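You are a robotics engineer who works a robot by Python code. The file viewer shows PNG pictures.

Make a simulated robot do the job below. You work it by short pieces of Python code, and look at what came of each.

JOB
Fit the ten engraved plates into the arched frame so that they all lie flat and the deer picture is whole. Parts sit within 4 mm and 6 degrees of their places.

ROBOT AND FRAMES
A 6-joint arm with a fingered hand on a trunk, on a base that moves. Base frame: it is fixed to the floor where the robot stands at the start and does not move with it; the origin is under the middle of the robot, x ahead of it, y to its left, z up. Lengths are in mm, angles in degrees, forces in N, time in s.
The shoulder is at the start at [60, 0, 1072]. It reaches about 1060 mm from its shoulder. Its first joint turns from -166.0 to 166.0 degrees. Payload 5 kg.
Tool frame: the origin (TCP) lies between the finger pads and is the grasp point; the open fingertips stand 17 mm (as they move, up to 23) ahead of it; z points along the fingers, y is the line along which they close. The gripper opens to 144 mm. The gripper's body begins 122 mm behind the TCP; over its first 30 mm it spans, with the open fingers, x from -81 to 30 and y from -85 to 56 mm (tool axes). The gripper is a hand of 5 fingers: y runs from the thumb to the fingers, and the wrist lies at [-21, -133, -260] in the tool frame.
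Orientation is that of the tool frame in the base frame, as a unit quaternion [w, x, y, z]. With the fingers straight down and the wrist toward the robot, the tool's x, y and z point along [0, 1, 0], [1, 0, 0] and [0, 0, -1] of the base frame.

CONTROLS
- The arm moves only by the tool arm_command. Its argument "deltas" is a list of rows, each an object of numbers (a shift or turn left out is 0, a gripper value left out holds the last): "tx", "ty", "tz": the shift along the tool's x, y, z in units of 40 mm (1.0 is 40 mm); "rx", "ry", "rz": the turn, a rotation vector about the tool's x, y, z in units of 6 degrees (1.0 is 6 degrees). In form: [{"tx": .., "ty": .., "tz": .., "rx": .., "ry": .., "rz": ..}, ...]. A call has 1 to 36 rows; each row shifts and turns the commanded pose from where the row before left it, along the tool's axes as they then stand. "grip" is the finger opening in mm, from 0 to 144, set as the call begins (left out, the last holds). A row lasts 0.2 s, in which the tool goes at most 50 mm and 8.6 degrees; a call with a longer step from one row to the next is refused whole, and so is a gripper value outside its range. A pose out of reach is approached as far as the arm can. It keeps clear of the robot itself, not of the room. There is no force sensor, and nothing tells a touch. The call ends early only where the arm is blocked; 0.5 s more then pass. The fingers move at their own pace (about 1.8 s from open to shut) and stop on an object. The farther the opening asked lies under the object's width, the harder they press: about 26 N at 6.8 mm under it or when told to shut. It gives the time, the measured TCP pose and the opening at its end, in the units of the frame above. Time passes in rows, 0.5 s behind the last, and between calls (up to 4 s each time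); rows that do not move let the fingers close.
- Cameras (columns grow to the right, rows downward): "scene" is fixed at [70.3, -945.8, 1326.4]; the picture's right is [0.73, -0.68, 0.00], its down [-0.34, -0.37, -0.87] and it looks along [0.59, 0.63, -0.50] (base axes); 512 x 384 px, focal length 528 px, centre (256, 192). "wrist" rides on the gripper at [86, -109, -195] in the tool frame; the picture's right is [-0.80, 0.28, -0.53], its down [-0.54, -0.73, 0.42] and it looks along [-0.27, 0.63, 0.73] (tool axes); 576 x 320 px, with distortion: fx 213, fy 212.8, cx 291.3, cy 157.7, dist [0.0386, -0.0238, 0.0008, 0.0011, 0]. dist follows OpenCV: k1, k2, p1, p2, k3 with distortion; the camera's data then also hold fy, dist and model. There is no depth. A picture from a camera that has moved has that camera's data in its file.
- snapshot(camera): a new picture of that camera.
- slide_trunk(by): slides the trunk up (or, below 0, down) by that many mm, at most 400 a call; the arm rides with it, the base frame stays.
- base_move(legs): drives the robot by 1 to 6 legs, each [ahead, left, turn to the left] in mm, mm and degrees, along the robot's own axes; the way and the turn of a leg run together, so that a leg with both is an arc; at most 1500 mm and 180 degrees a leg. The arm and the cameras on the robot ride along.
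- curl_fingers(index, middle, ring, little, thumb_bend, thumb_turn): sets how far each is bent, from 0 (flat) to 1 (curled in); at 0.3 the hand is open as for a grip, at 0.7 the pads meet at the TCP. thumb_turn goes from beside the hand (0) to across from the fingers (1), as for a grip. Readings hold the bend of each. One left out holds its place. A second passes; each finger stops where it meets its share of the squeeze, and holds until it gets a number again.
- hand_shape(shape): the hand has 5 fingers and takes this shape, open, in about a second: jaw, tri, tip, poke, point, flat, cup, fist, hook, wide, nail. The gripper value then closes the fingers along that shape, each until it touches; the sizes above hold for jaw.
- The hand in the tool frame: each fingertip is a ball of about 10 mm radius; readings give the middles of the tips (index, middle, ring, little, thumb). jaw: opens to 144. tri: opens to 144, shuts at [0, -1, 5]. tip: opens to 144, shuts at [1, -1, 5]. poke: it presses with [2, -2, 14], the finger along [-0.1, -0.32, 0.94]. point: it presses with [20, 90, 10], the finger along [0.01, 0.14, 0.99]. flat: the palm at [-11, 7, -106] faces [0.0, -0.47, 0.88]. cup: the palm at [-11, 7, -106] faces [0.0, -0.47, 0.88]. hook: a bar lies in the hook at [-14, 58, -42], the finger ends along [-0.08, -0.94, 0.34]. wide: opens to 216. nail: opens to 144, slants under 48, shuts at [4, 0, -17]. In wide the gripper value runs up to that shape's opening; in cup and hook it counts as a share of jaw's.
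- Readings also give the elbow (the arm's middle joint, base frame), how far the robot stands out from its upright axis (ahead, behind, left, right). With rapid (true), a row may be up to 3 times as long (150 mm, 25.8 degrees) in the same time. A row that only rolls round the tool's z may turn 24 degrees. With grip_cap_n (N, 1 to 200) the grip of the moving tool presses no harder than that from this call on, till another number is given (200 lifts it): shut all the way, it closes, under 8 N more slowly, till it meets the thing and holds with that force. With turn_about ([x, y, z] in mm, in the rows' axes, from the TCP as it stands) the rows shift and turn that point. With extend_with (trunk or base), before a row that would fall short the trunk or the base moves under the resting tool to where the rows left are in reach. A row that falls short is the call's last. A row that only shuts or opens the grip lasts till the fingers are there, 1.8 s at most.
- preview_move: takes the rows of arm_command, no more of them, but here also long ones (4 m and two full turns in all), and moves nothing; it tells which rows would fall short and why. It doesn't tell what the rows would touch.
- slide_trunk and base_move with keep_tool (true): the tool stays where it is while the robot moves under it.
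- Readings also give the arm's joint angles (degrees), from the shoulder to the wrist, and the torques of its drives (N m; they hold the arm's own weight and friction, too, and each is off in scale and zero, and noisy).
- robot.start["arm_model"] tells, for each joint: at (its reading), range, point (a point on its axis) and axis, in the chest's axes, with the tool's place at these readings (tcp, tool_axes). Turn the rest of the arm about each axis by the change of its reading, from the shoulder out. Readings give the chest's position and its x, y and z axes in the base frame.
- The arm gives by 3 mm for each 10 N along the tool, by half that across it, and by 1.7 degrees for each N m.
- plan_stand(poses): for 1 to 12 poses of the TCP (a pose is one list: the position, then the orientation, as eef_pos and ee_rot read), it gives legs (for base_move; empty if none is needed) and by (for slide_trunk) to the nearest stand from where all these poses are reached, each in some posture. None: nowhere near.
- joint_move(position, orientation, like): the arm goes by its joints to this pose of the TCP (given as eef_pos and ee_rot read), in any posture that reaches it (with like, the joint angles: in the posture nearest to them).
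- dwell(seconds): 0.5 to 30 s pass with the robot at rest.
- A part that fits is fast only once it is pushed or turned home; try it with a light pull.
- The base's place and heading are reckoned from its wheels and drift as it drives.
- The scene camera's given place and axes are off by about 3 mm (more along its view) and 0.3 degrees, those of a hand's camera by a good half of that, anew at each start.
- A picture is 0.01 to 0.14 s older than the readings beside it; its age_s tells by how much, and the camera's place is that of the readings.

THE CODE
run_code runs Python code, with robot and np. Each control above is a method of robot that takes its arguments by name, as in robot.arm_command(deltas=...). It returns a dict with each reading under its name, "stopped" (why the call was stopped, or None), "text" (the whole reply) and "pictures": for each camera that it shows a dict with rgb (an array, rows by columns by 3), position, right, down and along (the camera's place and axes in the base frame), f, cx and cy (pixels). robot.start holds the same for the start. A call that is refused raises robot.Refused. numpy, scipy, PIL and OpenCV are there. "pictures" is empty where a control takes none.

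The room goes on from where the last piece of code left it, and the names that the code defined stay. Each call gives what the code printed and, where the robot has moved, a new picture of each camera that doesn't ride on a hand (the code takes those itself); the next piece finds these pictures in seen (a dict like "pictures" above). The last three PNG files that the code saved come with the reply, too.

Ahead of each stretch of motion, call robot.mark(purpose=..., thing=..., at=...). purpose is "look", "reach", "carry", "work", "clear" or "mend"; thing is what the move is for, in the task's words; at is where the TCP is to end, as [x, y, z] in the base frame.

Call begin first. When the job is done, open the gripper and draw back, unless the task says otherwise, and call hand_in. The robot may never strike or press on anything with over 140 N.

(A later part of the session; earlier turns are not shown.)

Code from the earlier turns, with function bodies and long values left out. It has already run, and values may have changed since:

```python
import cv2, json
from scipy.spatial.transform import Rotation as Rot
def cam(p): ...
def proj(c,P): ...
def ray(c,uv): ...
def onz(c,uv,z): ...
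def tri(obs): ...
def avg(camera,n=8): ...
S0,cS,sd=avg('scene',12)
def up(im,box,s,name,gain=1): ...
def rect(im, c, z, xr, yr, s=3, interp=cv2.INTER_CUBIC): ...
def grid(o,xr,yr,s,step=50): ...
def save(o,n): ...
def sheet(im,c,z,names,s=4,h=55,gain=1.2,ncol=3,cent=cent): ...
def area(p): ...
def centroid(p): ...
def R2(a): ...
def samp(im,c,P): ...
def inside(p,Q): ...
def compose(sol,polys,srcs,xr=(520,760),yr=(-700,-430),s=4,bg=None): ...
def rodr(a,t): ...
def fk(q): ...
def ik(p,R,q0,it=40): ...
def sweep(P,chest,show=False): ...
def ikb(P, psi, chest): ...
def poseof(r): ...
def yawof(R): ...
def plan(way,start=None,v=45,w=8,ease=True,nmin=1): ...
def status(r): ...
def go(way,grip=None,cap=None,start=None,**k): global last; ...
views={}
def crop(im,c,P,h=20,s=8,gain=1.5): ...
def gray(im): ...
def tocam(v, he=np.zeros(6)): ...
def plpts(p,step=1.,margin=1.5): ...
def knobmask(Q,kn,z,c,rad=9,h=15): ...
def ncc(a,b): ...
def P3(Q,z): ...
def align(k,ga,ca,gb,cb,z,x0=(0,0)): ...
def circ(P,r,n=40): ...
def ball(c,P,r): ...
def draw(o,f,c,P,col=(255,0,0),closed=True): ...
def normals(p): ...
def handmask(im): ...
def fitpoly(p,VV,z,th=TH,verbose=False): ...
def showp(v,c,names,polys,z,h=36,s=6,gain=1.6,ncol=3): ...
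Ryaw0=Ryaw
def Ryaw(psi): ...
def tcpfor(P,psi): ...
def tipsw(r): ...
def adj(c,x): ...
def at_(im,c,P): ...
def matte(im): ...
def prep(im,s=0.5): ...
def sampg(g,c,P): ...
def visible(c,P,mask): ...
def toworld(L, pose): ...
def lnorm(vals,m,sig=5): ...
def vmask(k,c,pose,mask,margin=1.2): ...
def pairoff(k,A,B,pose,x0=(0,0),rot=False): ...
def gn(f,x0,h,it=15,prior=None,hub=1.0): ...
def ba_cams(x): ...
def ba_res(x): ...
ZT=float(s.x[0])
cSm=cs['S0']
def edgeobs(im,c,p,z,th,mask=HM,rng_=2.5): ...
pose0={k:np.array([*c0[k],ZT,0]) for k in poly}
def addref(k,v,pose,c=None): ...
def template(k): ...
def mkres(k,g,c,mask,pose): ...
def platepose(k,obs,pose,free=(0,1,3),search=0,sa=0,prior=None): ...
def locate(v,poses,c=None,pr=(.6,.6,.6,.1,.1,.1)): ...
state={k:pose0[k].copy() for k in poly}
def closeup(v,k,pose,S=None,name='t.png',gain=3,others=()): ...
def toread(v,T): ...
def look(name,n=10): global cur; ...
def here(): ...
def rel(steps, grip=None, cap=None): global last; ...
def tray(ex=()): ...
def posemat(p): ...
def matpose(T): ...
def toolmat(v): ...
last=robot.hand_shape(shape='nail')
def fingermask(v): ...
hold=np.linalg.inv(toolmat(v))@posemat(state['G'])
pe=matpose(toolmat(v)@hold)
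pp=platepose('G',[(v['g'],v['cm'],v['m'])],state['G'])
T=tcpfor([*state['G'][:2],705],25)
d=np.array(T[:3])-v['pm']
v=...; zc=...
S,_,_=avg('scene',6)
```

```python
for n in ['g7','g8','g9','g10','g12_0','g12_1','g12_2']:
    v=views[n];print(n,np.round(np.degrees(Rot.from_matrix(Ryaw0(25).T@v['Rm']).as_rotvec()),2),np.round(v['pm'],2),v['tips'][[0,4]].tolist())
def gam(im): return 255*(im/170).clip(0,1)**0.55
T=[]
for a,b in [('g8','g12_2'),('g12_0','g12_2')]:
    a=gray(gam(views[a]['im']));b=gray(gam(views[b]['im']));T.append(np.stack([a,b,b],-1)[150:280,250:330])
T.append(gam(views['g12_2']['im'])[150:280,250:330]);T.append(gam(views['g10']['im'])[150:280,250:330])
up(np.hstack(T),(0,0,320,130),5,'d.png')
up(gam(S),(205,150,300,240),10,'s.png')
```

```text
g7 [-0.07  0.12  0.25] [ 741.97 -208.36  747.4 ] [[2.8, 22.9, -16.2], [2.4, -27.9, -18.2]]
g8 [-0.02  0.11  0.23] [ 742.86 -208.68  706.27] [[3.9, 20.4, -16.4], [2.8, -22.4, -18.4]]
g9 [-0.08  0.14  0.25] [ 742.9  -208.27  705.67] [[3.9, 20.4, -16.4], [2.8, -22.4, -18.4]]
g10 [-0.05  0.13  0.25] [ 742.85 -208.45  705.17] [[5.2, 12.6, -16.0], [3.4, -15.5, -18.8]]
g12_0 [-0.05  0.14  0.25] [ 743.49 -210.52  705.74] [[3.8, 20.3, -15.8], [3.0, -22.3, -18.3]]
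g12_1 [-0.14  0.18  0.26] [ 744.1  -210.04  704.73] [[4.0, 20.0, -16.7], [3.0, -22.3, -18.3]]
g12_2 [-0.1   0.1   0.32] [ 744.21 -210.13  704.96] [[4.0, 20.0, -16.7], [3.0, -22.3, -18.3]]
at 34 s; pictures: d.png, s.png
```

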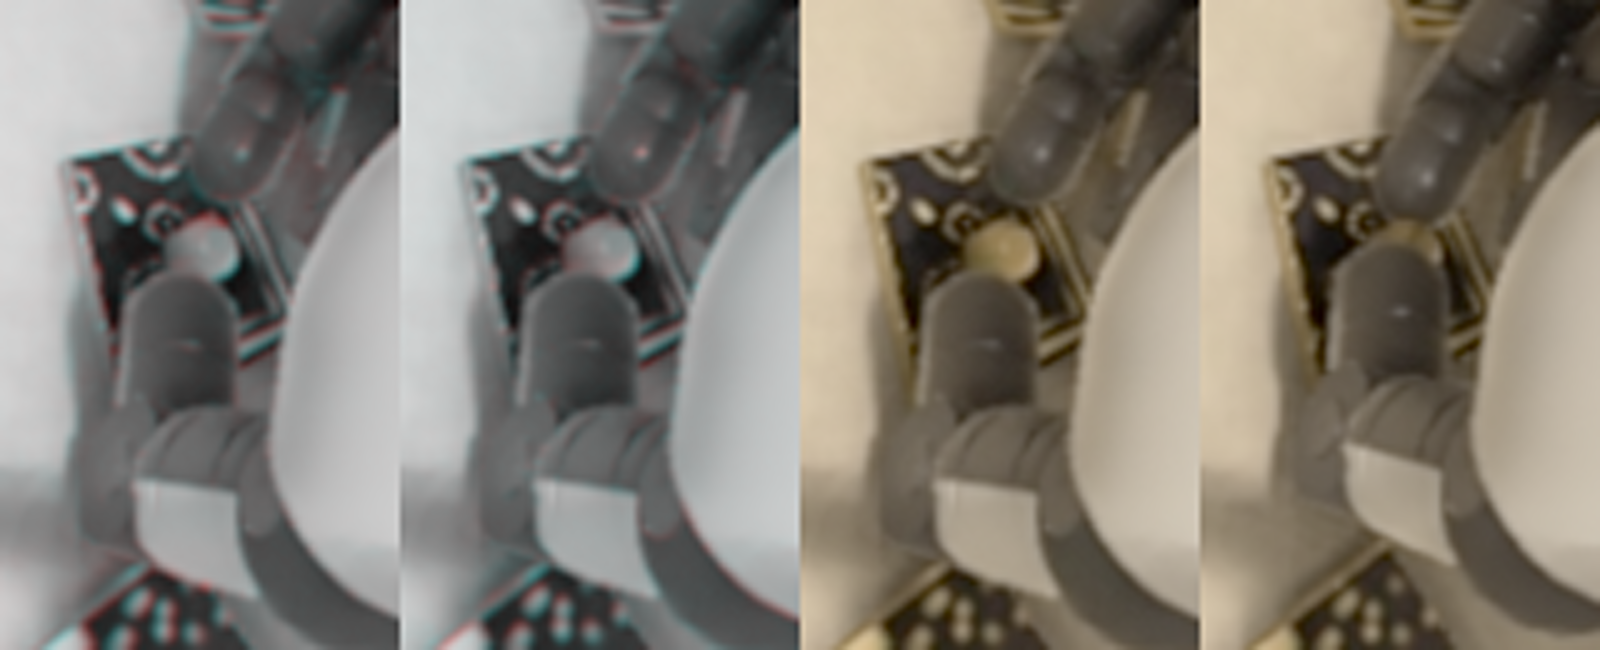

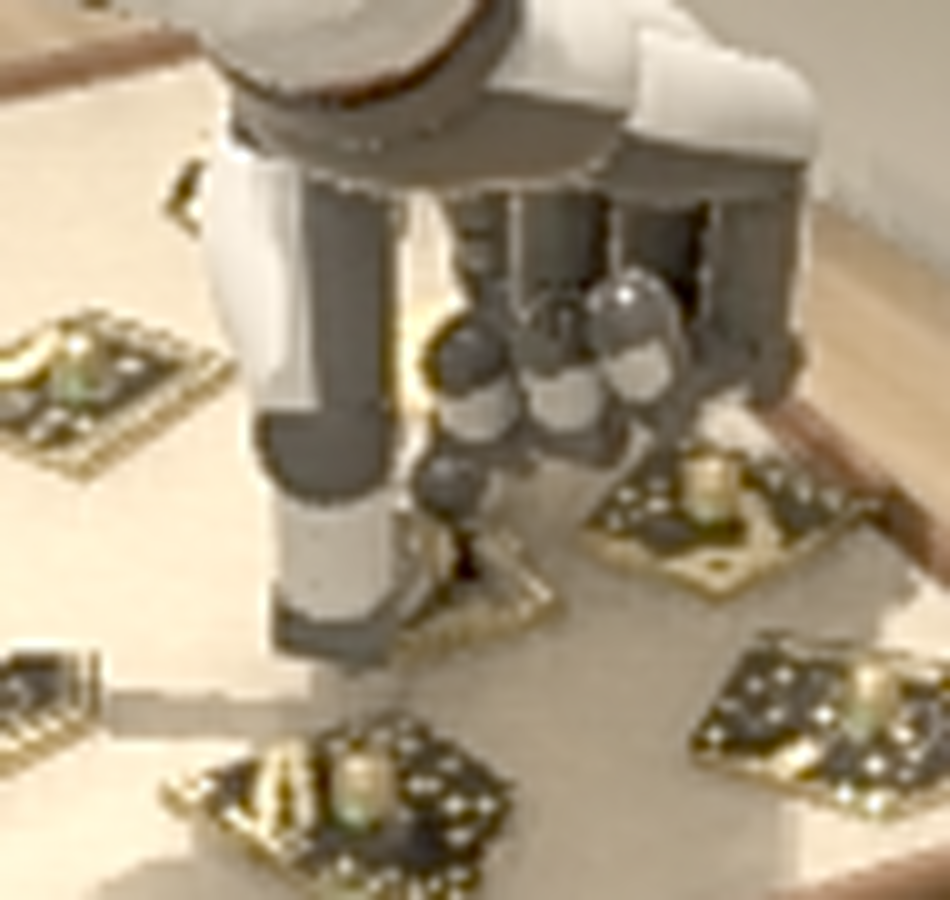

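```python
v=views['g12_2']
def tw(P,v=v): return v['pm']+np.atleast_2d(P)@v['Rm'].T
o,f=crop(gam(v['im']),v['cm'],tw([3,-12,-18])[0],h=55,s=8,gain=1);o2,f2=crop(gam(S),cSm,tw([3,-12,-25])[0],h=22,s=20,gain=1)
for oo,ff,c,xs in [(o,f,v['cm'],12),(o2,f2,cSm,-7)]:
    for y in range(-70,41,10): draw(oo,ff,c,tw([[xs,y,-7],[xs,y,-47]]),(0,255,255) if y else (255,0,0),False)
    for z in range(-47,0,10): draw(oo,ff,c,tw([[xs,-70,z],[xs,40,z]]),(0,255,255) if z!=-7 else (255,0,0),False)
save(np.hstack([o,o2]),'t.png')
# profile views: resample onto the finger's side planes
def side(im,c,xs,s=8):
    Y,Z=np.meshgrid(np.arange(-70,50,1/s),np.arange(-60,5,1/s));P=tw(np.c_[np.full(Y.size,xs),Y.ravel(),Z.ravel()]);uv=proj(c,P).astype(np.float32)
    o=cv2.remap(im.astype(np.float32),uv[:,0].reshape(Y.shape),uv[:,1].reshape(Y.shape),cv2.INTER_CUBIC).clip(0,255).astype(np.uint8).copy()
    cv2.line(o,(0,int((60-6.8)*s)),(o.shape[1],int((60-6.8)*s)),(255,0,0),1)
    for y in range(-70,50,10):
        for z in range(-60,5,10):cv2.circle(o,((y+70)*s,(z+60)*s),2,(0,255,255),-1)
    return o
save(np.vstack([side(gam(v['im']),v['cm'],12),side(gam(S),cSm,-7)]),'p.png')
```

```text
at 34 s; pictures: t.png, p.png
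```

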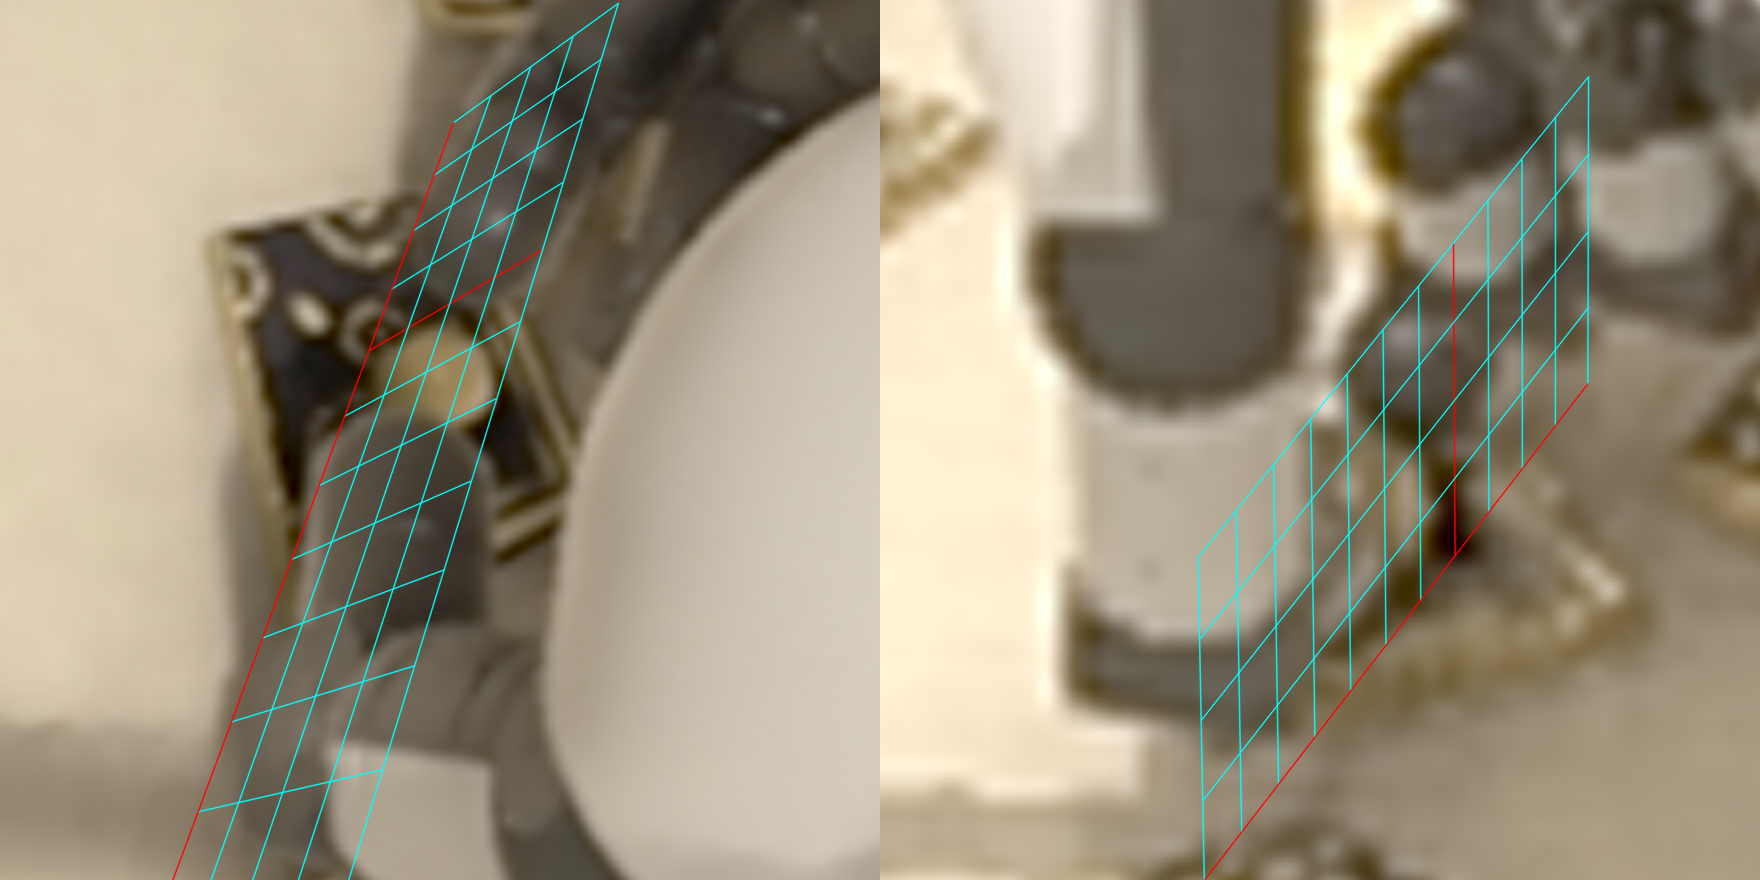

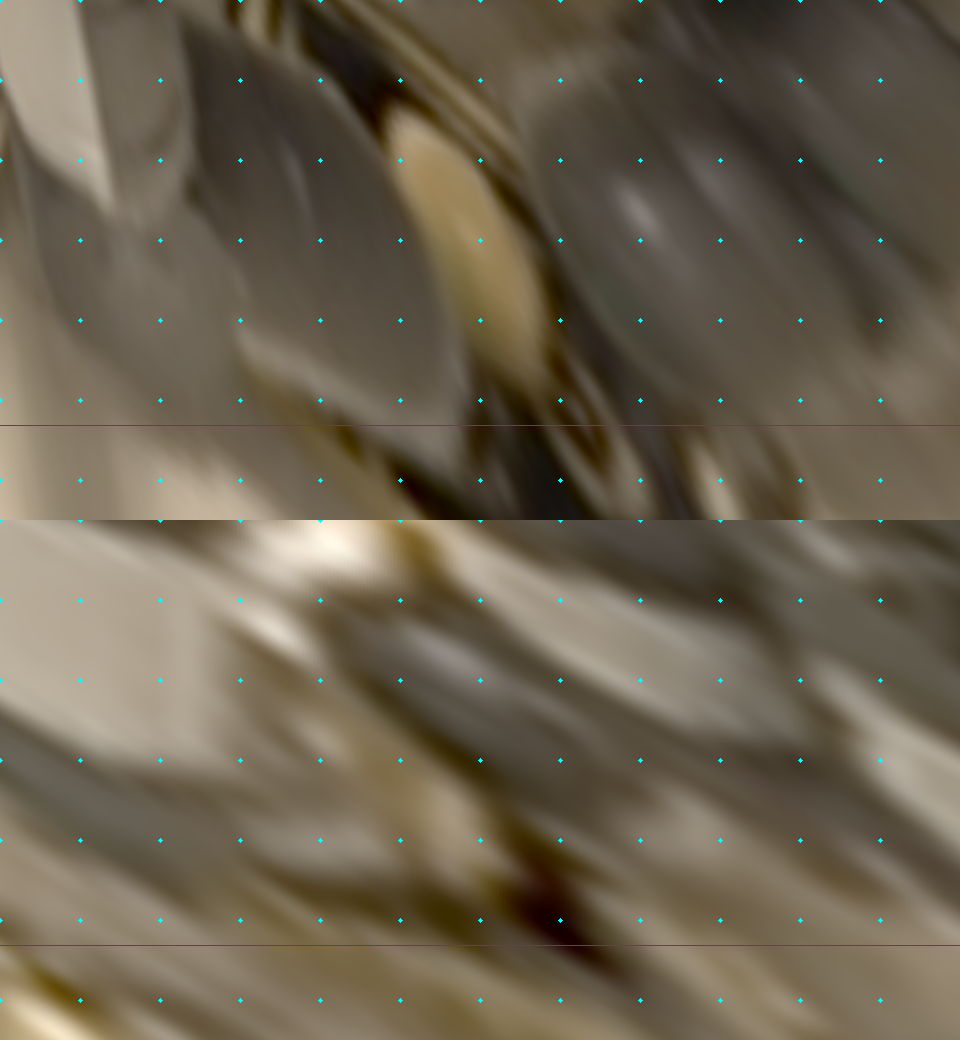

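```python
def probe(name,k,pose,ex):
    v=look(name,8);v['m']=fingermask(v);locate(v,tray(ex));ob=[(v['g'],v['cm'],v['m'])]
    print(name,np.round(v['pm'],2),last['joint torques'],v['tips'][[0,4]].tolist());return v,ob
robot.mark(purpose='reach',thing='plate G knob',at=[744,-210,705])
rel([(0,0,0)],grip=0,cap=5)
v,ob=probe('g13','G',state['G'],'G');pp=platepose('G',ob,state['G']);print(pp);state['G']=pp[0]
hold=np.linalg.inv(toolmat(v))@posemat(state['G']);print(np.round(hold[:3,3],2))
robot.mark(purpose='carry',thing='plate G',at=[575,-635,715])
rel([(0,0,7.5)])
v,ob=probe('g14','G',state['G'],'G');pe=matpose(toolmat(v)@hold);print(np.round(pe,2))
print(platepose('G',ob,pe,free=(0,1,3)),platepose('G',ob,state['G'],free=(0,1,3)))
up(np.hstack([gam(views[n]['im'])[160:260,250:330] for n in ['g12_2','g13','g14']]),(0,0,240,100),6.5,'d.png')
```

```text
t 35.2 pos [ 744.1 -211.2  705.4] yaw 24.75 tilt [-0.19  0.12] w 9.7 stop None q [3.7, 18.2, 0.0, 104.8, 28.7, 33.1, -65.5] chest 833.7
locate [-0.15  0.83  0.69 -0.02 -0.02 -0.07] {'A': 0.03, 'B': 0.06, 'D': 0.18, 'E': 0.02, 'F': 0.01, 'H': 0.02, 'I': 0.01, 'J': 0.1}
g13 [ 744.99 -210.09  704.73] [0.08, -23.43, 0.89, -11.23, 0.33, -0.44, -0.05] [[5.6, 11.3, -16.9], [3.4, -20.3, -18.3]]
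(array([ 739.60968057, -207.90452753,  711.72157821,    2.11583413]), 0.18, 542)
[ 4.24 -3.97 -6.99]
t 35.9 pos [ 742.2 -209.7  710.1] yaw 24.65 tilt [-0.32 -0.07] w 7.3 stop None q [3.7, 17.6, 0.0, 104.9, 27.6, 33.7, -64.7] chest 833.7
locate [ 0.5   1.27  0.99  0.   -0.02 -0.05] {'A': 0.03, 'B': 0.06, 'D': 0.1, 'E': 0.03, 'F': 0.01, 'H': 0.02, 'I': 0.01, 'J': 0.09}
g14 [ 743.1  -210.22  709.1 ] [-0.13, -27.26, 1.63, -14.57, 0.84, -0.76, 0.0] [[5.4, 11.2, -17.0], [2.8, -16.4, -18.4]]
[ 7.3773e+02 -2.0802e+02  7.1610e+02  2.1000e+00 -9.0000e-02  1.2000e-01]
(array([ 7.36028251e+02, -2.08290800e+02,  7.16099666e+02,  3.67106287e+00,
       -9.23894898e-02,  1.21002981e-01]), 0.23, 545) (array([ 738.78551211, -208.56791889,  711.72157821,    3.36922988]), 0.22, 554)
at 36 s; pictures: scene, d.png
```

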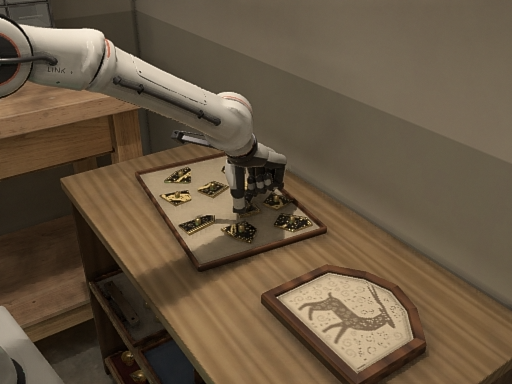

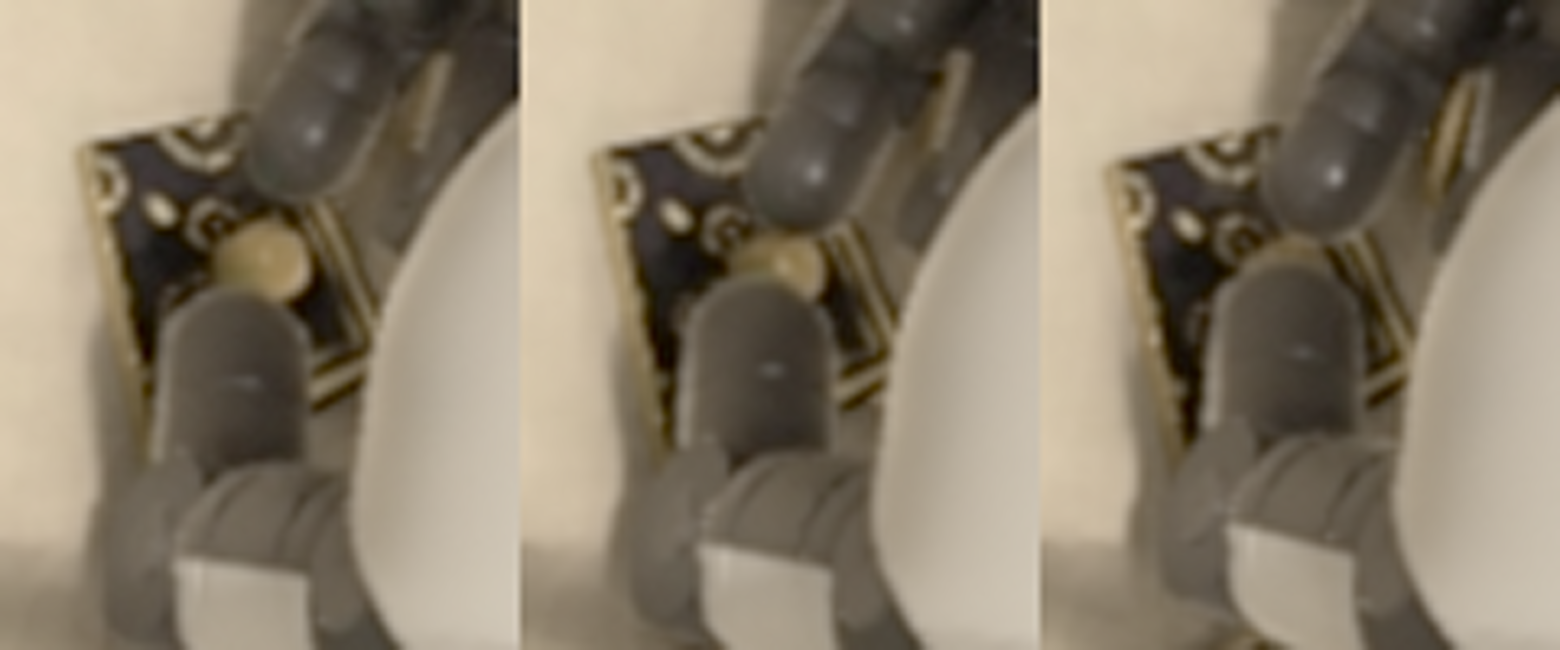

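```python
S,_,_=avg('scene',8);S14=S
def scenemask(v,c=None):
    c=c or cSm;m=np.zeros((384,512),np.uint8)
    def hull(Ps,r):
        U=np.vstack([proj(c,ball(c,v['pm']+v['Rm']@np.array(P,float),r)) for P in Ps]);cv2.fillConvexPoly(m,cv2.convexHull(np.round(U).astype(np.int32)),1)
    ti,tt=v['tips'][0],v['tips'][4]
    hull([ti+[1,-1,1],ti+[1,20,-12]],12);hull([ti+[1,20,-12],ti+[4,36,-50]],13);hull([tt+[1,3,1],tt+[1,-24,-8]],12.5);hull([tt+[1,-26,-10],tt+[1,-34,-70]],15)
    hull([[-12,-5,-75],[-52,-10,-90],[-10,35,-55],[-60,30,-70],[-20,-40,-160],[-20,30,-130]],17)
    return m
sm=scenemask(v);gs=prep(S,0.3)
for z in (711.7,713,714.5,716):
    p=state['G'].copy();p[2]=z;a=platepose('G',ob,p);b=platepose('G',[(gs,cSm,sm)],a[0]);print(z,np.round(a[0],2),a[1:],np.round(b[0],2),b[1:])
p=platepose('G',ob,state['G'])[0]
closeup(v,'G',p,S)
o=gam(S);o[...,2]+=sm*50;up(o,(215,170,285,230),10,'s.png')
```

```text
711.7 [ 738.8  -208.57  711.7     3.37] (0.22, 554) [ 738.05 -208.71  711.7     4.62] (0.38, 841)
713 [ 737.97 -208.5   713.      3.42] (0.22, 552) [ 736.59 -210.23  713.      4.63] (0.38, 842)
714.5 [ 737.03 -208.4   714.5     3.57] (0.22, 547) [ 734.95 -212.01  714.5     4.51] (0.38, 842)
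716 [ 736.12 -208.31  716.      3.77] (0.24, 546) [ 733.27 -213.76  716.      4.59] (0.39, 837)
at 36 s; pictures: t.png, s.png
```

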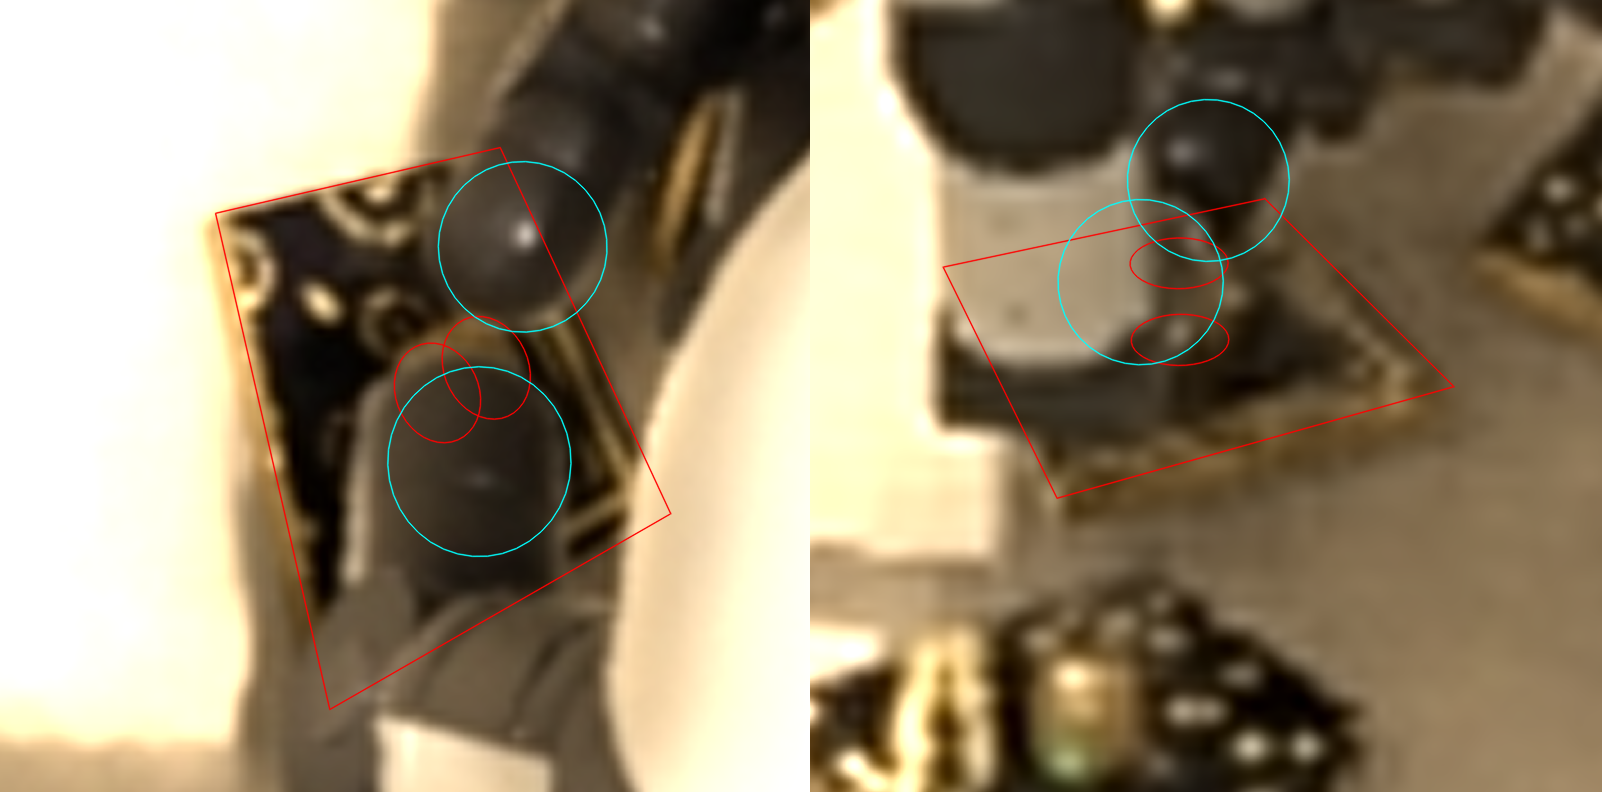

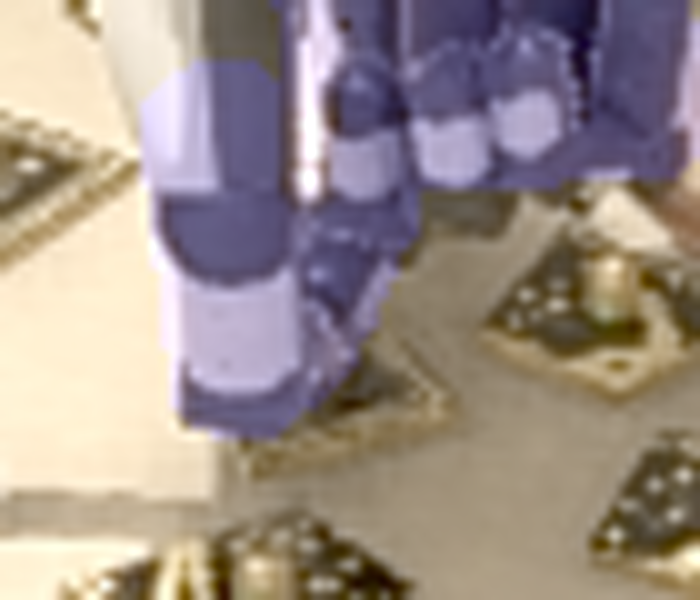

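```python
state['G']=p
robot.mark(purpose='mend',thing='plate G knob (firmer grip)',at=[743,-210,705])
rel([(0,0,-2),(0,0,-1.8)])
rel([(0,0,0),(0,0,0),(0,0,0)],grip=0,cap=200)
v,ob=probe('g15','G',state['G'],'G');pp=platepose('G',ob,state['G']);print(pp);state['G']=pp[0]
hold=np.linalg.inv(toolmat(v))@posemat(state['G']);print(np.round(hold[:3,3],2))
robot.mark(purpose='carry',thing='plate G',at=[575,-635,715])
rel([(0,0,3),(0,0,3)])
v,ob=probe('g16','G',state['G'],'G');pe=matpose(toolmat(v)@hold);print(np.round(pe,2))
S,_,_=avg('scene',8);sm=scenemask(v);gs=prep(S,0.3)
for z in (711.7,714,716,718):
    p=state['G'].copy();p[2]=z;p[0]-=(z-711.7)*0.62;a=platepose('G',ob,p);b=platepose('G',[(gs,cSm,sm)],a[0],search=3);print(z,np.round(a[0],2),a[1:],np.round(b[0],2),b[1:])
up(np.hstack([gam(views[n]['im'])[160:260,250:330] for n in ['g14','g15','g16']]),(0,0,240,100),6.5,'d.png')
```

```text
t 36.8 pos [ 742.4 -211.7  709.9] yaw 24.65 tilt [-0.16 -0.03] w 8.0 stop None q [3.8, 17.8, 0.0, 104.8, 27.9, 33.6, -65.0] chest 833.8
t 37.9 pos [ 742.6 -212.2  710.4] yaw 24.50 tilt [-0.16 -0.03] w 6.5 stop None q [3.8, 17.8, 0.0, 104.8, 27.9, 33.5, -64.9] chest 833.8
locate [ 0.02  1.02  1.58  0.03 -0.03 -0.08] {'A': 0.02, 'B': 0.06, 'D': 0.11, 'E': 0.02, 'F': 0.01, 'H': 0.03, 'I': 0.01, 'J': 0.09}
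g15 [ 743.85 -211.19  708.74] [-0.43, -22.19, 0.52, -11.34, 0.54, -0.74, -0.13] [[6.6, 10.9, -16.4], [4.6, -16.6, -19.1]]
(array([ 739.15449672, -208.86361797,  711.72157821,    3.6944515 ]), 0.19, 535)
[ 4.07 -3.3  -2.98]
t 38.8 pos [ 743.  -210.9  710.9] yaw 24.65 tilt [-0.32 -0.07] w 3.5 stop None q [3.8, 17.7, 0.0, 104.6, 27.4, 33.9, -64.7] chest 833.7
locate [-0.26  1.31 -0.56 -0.03 -0.05 -0.09] {'A': 0.02, 'B': 0.13, 'D': 0.08, 'E': 0.02, 'F': 0.01, 'H': 0.03, 'I': 0.01, 'J': 0.09}
g16 [ 743.82 -211.6   709.99] [-0.43, -27.17, 1.11, -14.15, 0.95, -0.69, 0.08] [[9.3, 9.8, -15.5], [2.9, -15.9, -18.1]]
[ 7.3913e+02 -2.0927e+02  7.1298e+02  3.7500e+00 -4.0000e-02  1.5000e-01]
711.7 [ 739.18 -208.05  711.7    14.98] (0.23, 567) [ 739.05 -208.39  711.7    14.93] (0.49, 865)
714 [ 737.75 -207.91  714.     15.09] (0.24, 568) [ 736.45 -211.08  714.     14.93] (0.5, 857)
716 [ 736.52 -207.79  716.     15.22] (0.25, 561) [ 733.74 -212.84  716.     17.32] (0.48, 793)
718 [ 735.37 -207.67  718.     15.56] (0.25, 561) [ 731.44 -215.12  718.     17.5 ] (0.48, 779)
at 39 s; pictures: scene, d.png
```

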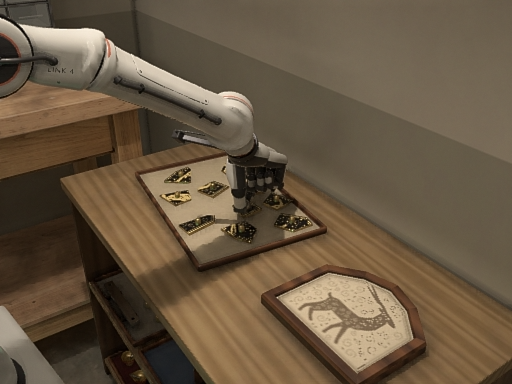

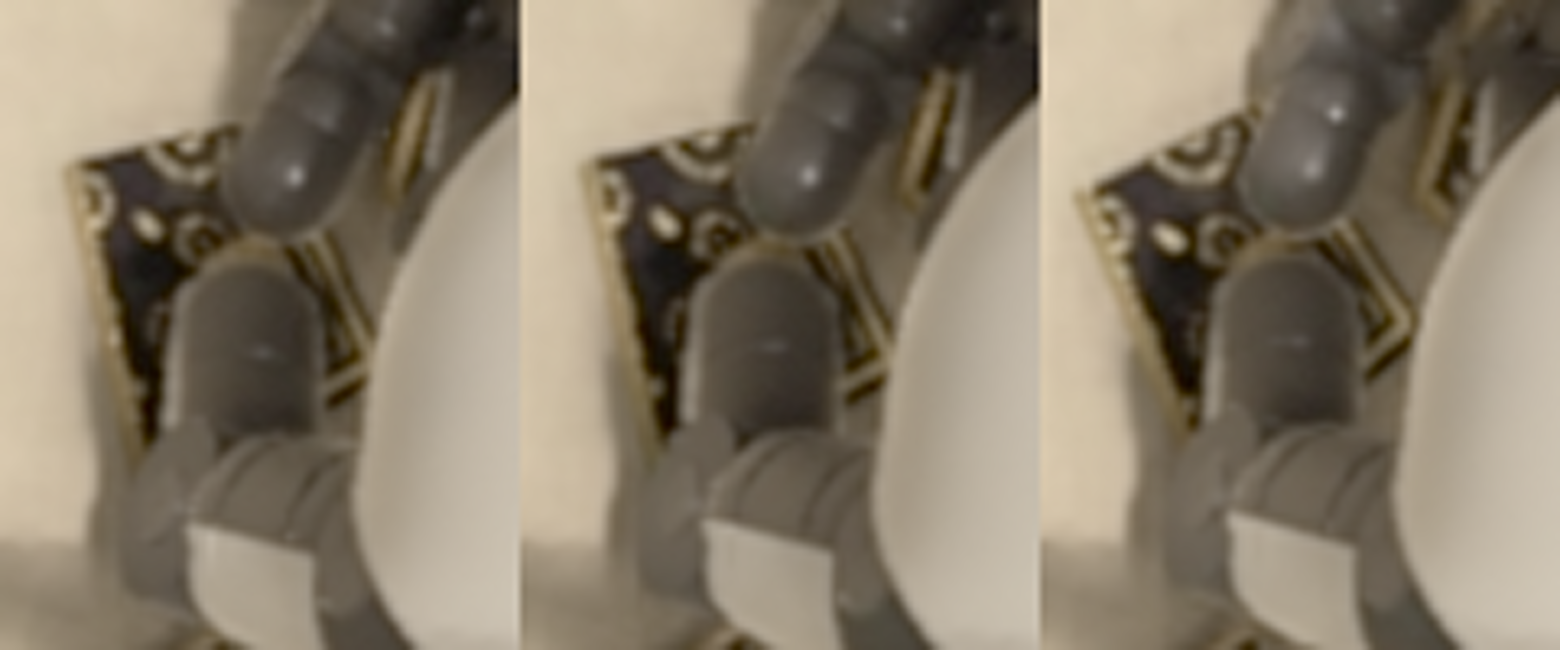

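```python
state['G']=platepose('G',ob,np.array([739.1,-208.1,ZT,15]))[0]
GP=np.array([4.0,-1.8,0])
T=tcpfor([*state['G'][:2],704.4],25);d=np.array(T[:3])-v['pm'];print(d)
robot.mark(purpose='mend',thing='plate G knob (grip lower)',at=[round(float(a)) for a in T[:3]])
rel([(0,0,0),(0,0,0),(d[0],d[1],-2.5),(0,0,d[2]+2.5-0.3)],grip=18)
v,ob=probe('g17','G',state['G'],'G');state['G']=platepose('G',ob,state['G'])[0];print(state['G'])
rel([(0,0,0),(0,0,0)],grip=0,cap=5)
v,ob=probe('g18','G',state['G'],'G');state['G']=platepose('G',ob,state['G'])[0];print(state['G'])
hold=np.linalg.inv(toolmat(v))@posemat(state['G']);print(np.round(hold[:3,3],2))
def zcheck(k,v,ob,p0,zs):
    S,_,_=avg('scene',6);sm=scenemask(v);gs=prep(S,0.3)
    for z in zs:
        p=np.array(p0,float);d=p[:3]-v['cm']['C'];p[:3]=v['cm']['C']+d*(z-v['cm']['C'][2])/d[2]
        a=platepose(k,ob,p);b=platepose(k,[(gs,cSm,sm)],a[0],search=3);print(z,np.round(a[0],2),a[1:],np.round(b[0]-a[0],2),b[1:])
    return S
robot.mark(purpose='carry',thing='plate G',at=[575,-635,715])
rel([(0,0,2.5),(0,0,3)])
v,ob=probe('g19','G',state['G'],'G');pe=matpose(toolmat(v)@hold);print(np.round(pe,2))
S=zcheck('G',v,ob,state['G'],(711.7,714,716))
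up(np.hstack([gam(views[n]['im'])[160:260,250:330] for n in ['g17','g18','g19']]),(0,0,240,100),6.5,'d.png')
```

```text
[-1.2794506   0.70495312 -5.58643402]
t 40.9 pos [ 742.4 -210.9  707.1] yaw 24.65 tilt [-0.25  0.03] w 18.4 stop None q [3.7, 17.8, 0.0, 105.2, 28.2, 33.3, -65.1] chest 833.8
locate [ 1.34 -0.88 -0.11 -0.1  -0.06 -0.05] {'A': 0.03, 'B': 0.07, 'D': 0.22, 'E': 0.02, 'F': 0.01, 'H': 0.02, 'I': 0.01, 'J': 0.09}
g17 [ 742.36 -209.45  705.84] [0.27, -26.06, 0.55, -12.79, 0.8, -0.7, 0.04] [[4.0, 18.9, -16.1], [2.9, -21.1, -18.4]]
[ 738.25120275 -208.61991137  711.72157821   15.46029121]
t 42.0 pos [ 742.2 -211.3  706.9] yaw 24.65 tilt [-0.25  0.03] w 6.8 stop None q [3.7, 17.8, 0.0, 105.2, 28.2, 33.2, -65.2] chest 833.7
locate [ 1.36 -0.81 -0.03 -0.1  -0.06 -0.05] {'A': 0.03, 'B': 0.05, 'D': 0.19, 'E': 0.02, 'F': 0.01, 'H': 0.02, 'I': 0.01, 'J': 0.08}
g18 [ 742.19 -209.82  705.72] [-0.04, -25.1, 1.12, -12.8, 0.88, -0.78, 0.0] [[5.0, 11.2, -16.3], [2.5, -18.1, -17.8]]
[ 737.49368194 -208.92345034  711.72157821   15.38570849]
[ 2.78 -3.91 -5.99]
t 42.7 pos [ 741.5 -211.4  710.8] yaw 24.65 tilt [-0.32 -0.07] w 4.9 stop None q [3.8, 17.3, 0.0, 105.0, 27.4, 33.8, -64.7] chest 833.7
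locate [ 2.21  0.95  0.61  0.05 -0.09  0.  ] {'A': 0.03, 'B': 0.05, 'D': 0.05, 'E': 0.03, 'F': 0.01, 'H': 0.03, 'I': 0.01, 'J': 0.1}
g19 [ 741.99 -210.8   710.85] [0.35, -25.84, 0.83, -14.74, 0.98, -0.66, 0.03] [[5.0, 11.2, -16.3], [3.6, -16.1, -17.1]]
[ 7.3728e+02 -2.0990e+02  7.1684e+02  1.5360e+01 -7.0000e-02 -5.0000e-02]
711.7 [ 738.51 -210.28  711.7    16.35] (0.18, 534) [-0.35 -0.44  0.    0.97] (0.45, 973)
714 [ 737.03 -210.12  714.     16.47] (0.18, 534) [-1.45 -3.31  0.    0.92] (0.44, 977)
716 [ 735.72 -209.97  716.     16.53] (0.19, 528) [-2.39 -5.8   0.    0.97] (0.44, 977)
at 43 s; pictures: scene, d.png
```

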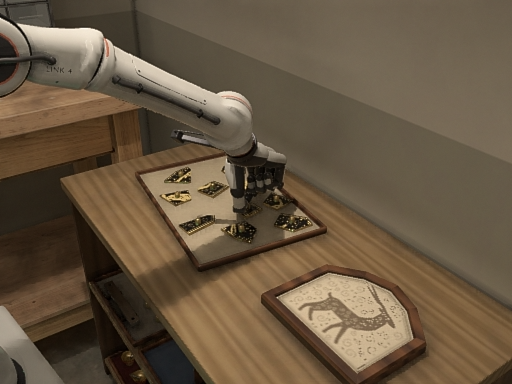

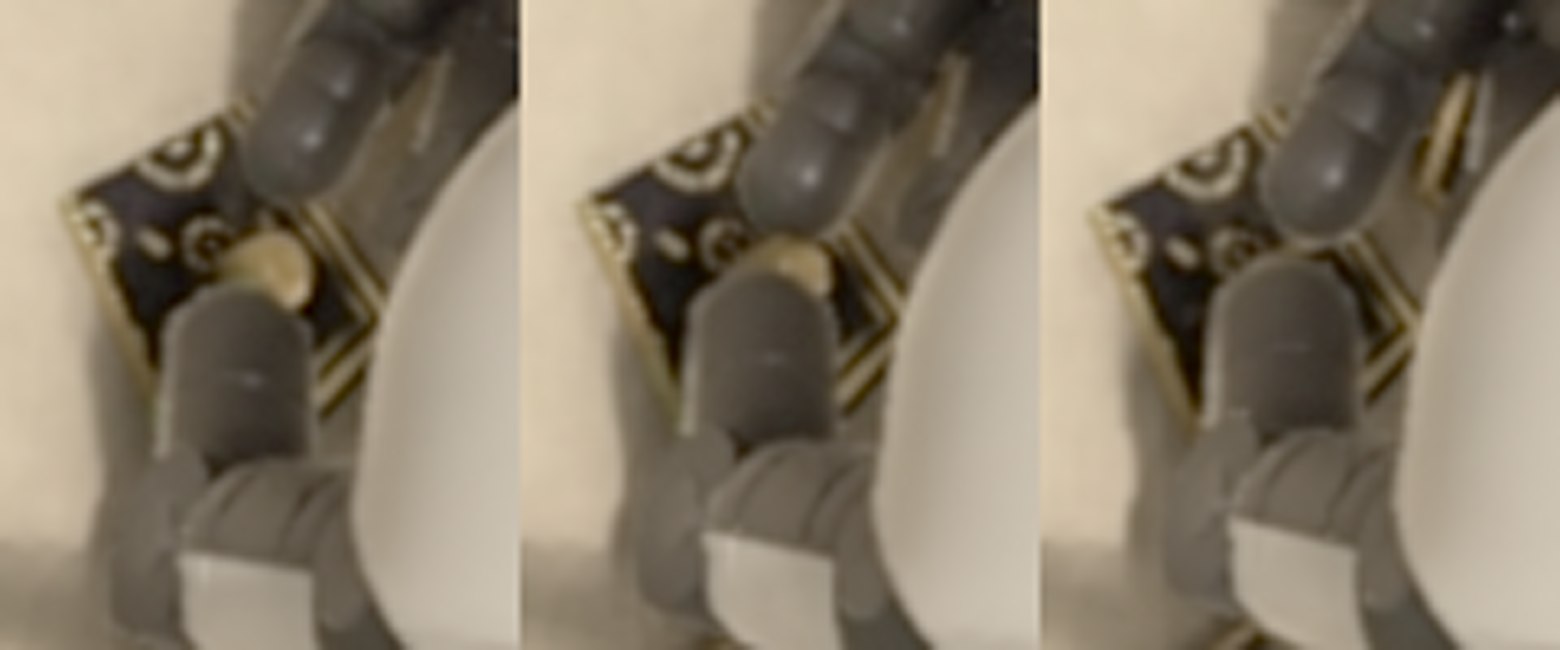

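```python
state['G']=np.array([738.5,-210.3,ZT,16.4])
def billboard(im,c,P,s=20,half=11):
    d=P+[0,0,6]-c['C'];d/=np.linalg.norm(d);a=np.cross(d,[0,0,1]);a/=np.linalg.norm(a);b=np.cross(a,d)
    U,Vv=np.meshgrid(np.arange(-half,half,1/s),np.arange(half+5,-half+2,-1/s));Q=P+U.ravel()[:,None]*a+Vv.ravel()[:,None]*b
    uv=proj(c,Q).astype(np.float32);return cv2.remap(im.astype(np.float32),uv[:,0].reshape(U.shape),uv[:,1].reshape(U.shape),cv2.INTER_CUBIC),np.degrees(np.arcsin(-d[2]))
def deco(o,el,s=20,half=11,h=12,r=6):
    o=np.ascontiguousarray(o.clip(0,255).astype(np.uint8));t=np.linspace(0,6.3,50);e=np.radians(el)
    for z in (0,h):
        P=np.c_[(half+r*np.cos(t))*s,(half+5-(z*np.cos(e)+r*np.sin(t)*np.sin(e)))*s];cv2.polylines(o,[P.astype(np.int32)],False,(0,255,255),1)
    cv2.putText(o,'%d'%el,(5,20),0,0.6,(255,255,255),1);return o
A=[billboard(S0,cSm,pose0[k][:3]) for k in 'CDEFGHJ']
T=[deco(np.median([a[0] for a in A],0)*1.6,np.mean([a[1] for a in A]))]
for n,k in [('g12_2','I'),('g12_2','F'),('g12_2','E'),('a1','I'),('g12_2','J')]:
    o,el=billboard(views[n]['im'],views[n]['cm'],pose0[k][:3]);T.append(deco(o*1.8,el))
save(np.vstack([np.hstack(T[:3]),np.hstack(T[3:])]),'k.png')
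T=[]
for n,p,g in [('g12_2',[740.44,-207.56],2.6),('g8',[740.76,-205.9],2.6),('g2',[741.7,-204.5],2.6)]:
    o,el=billboard(views[n]['im'],views[n]['cm'],np.r_[p,ZT]);T.append(deco(o*g,el))
save(np.hstack(T),'k2.png')
```

```text
at 43 s; pictures: k.png, k2.png
```

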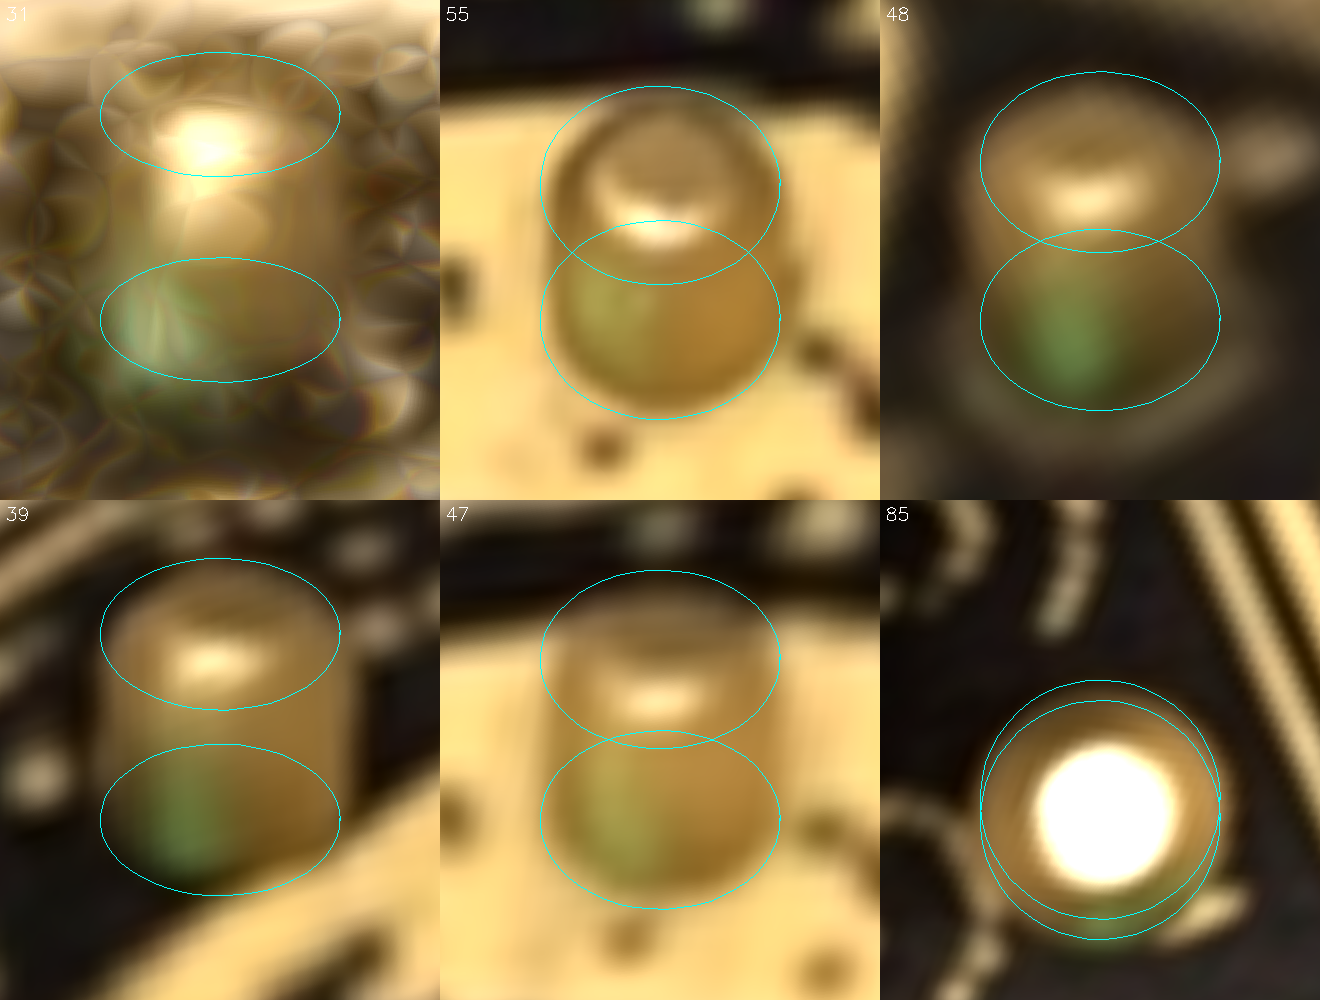

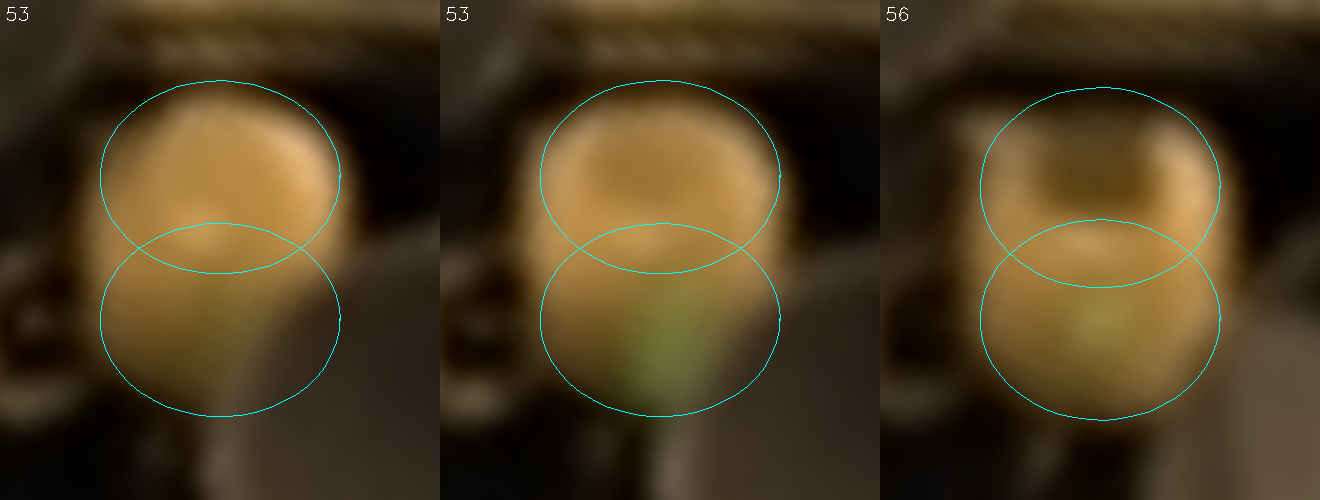

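```python
last=robot.dwell(seconds=2);print(last['text'])
v,ob=probe('g20','G',state['G'],'G');print(platepose('G',ob,state['G']))
a=gray(gam(views['g19']['im']));b=gray(gam(v['im']))
up(np.hstack([np.stack([a,b,b],-1)[160:260,250:330],gam(v['im'])[160:260,250:330]]),(0,0,160,100),8,'d.png')
```

```text
time: 44.7
eef_pos: [741.5, -211.4, 710.9]
ee_rot: [-0.002, 0.54, 0.842, -0.001]
width: 4.0
shape: nail
bend: [0.74, 0.97, 0.99, 1.0, 0.53, 1.0]
fingertips: [[5.2, 11.3, -14.7], [-11.1, -4.6, -76.8], [-36.8, -8.5, -87.2], [-52.4, -10.5, -94.6], [3.6, -16.1, -17.1]]
joint angles: [3.8, 17.4, 0.0, 104.9, 27.3, 33.9, -64.6]
joint torques: [0.16, -25.58, 0.44, -13.73, 0.79, -0.62, 0.01]
elbow: [263.3, -259.4, 1161.3]
trunk travel left (down, up): [-241.0, 349.0]
robot x, y, heading: [59.7, -252.1, -0.1]
stands out: [754.0, 319.0, 319.0, 319.0]
chest position: [60.8, -250.2, 833.7]
chest axes: [[1.0, -0.002, -0.0011], [0.002, 1.0, -0.0003], [0.0011, 0.0003, 1.0]]
locate [ 2.23  0.98  0.58  0.05 -0.08  0.  ] {'A': 0.03, 'B': 0.06, 'D': 0.06, 'E': 0.02, 'F': 0.01, 'H': 0.03, 'I': 0.01, 'J': 0.1}
g20 [ 741.97 -210.85  710.94] [0.16, -25.58, 0.44, -13.73, 0.79, -0.62, 0.01] [[5.2, 11.3, -14.7], [3.6, -16.1, -17.1]]
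(array([ 738.28545591, -210.21468873,  711.72157821,   16.40026663]), 0.17, 526)
at 45 s; pictures: scene, d.png
```

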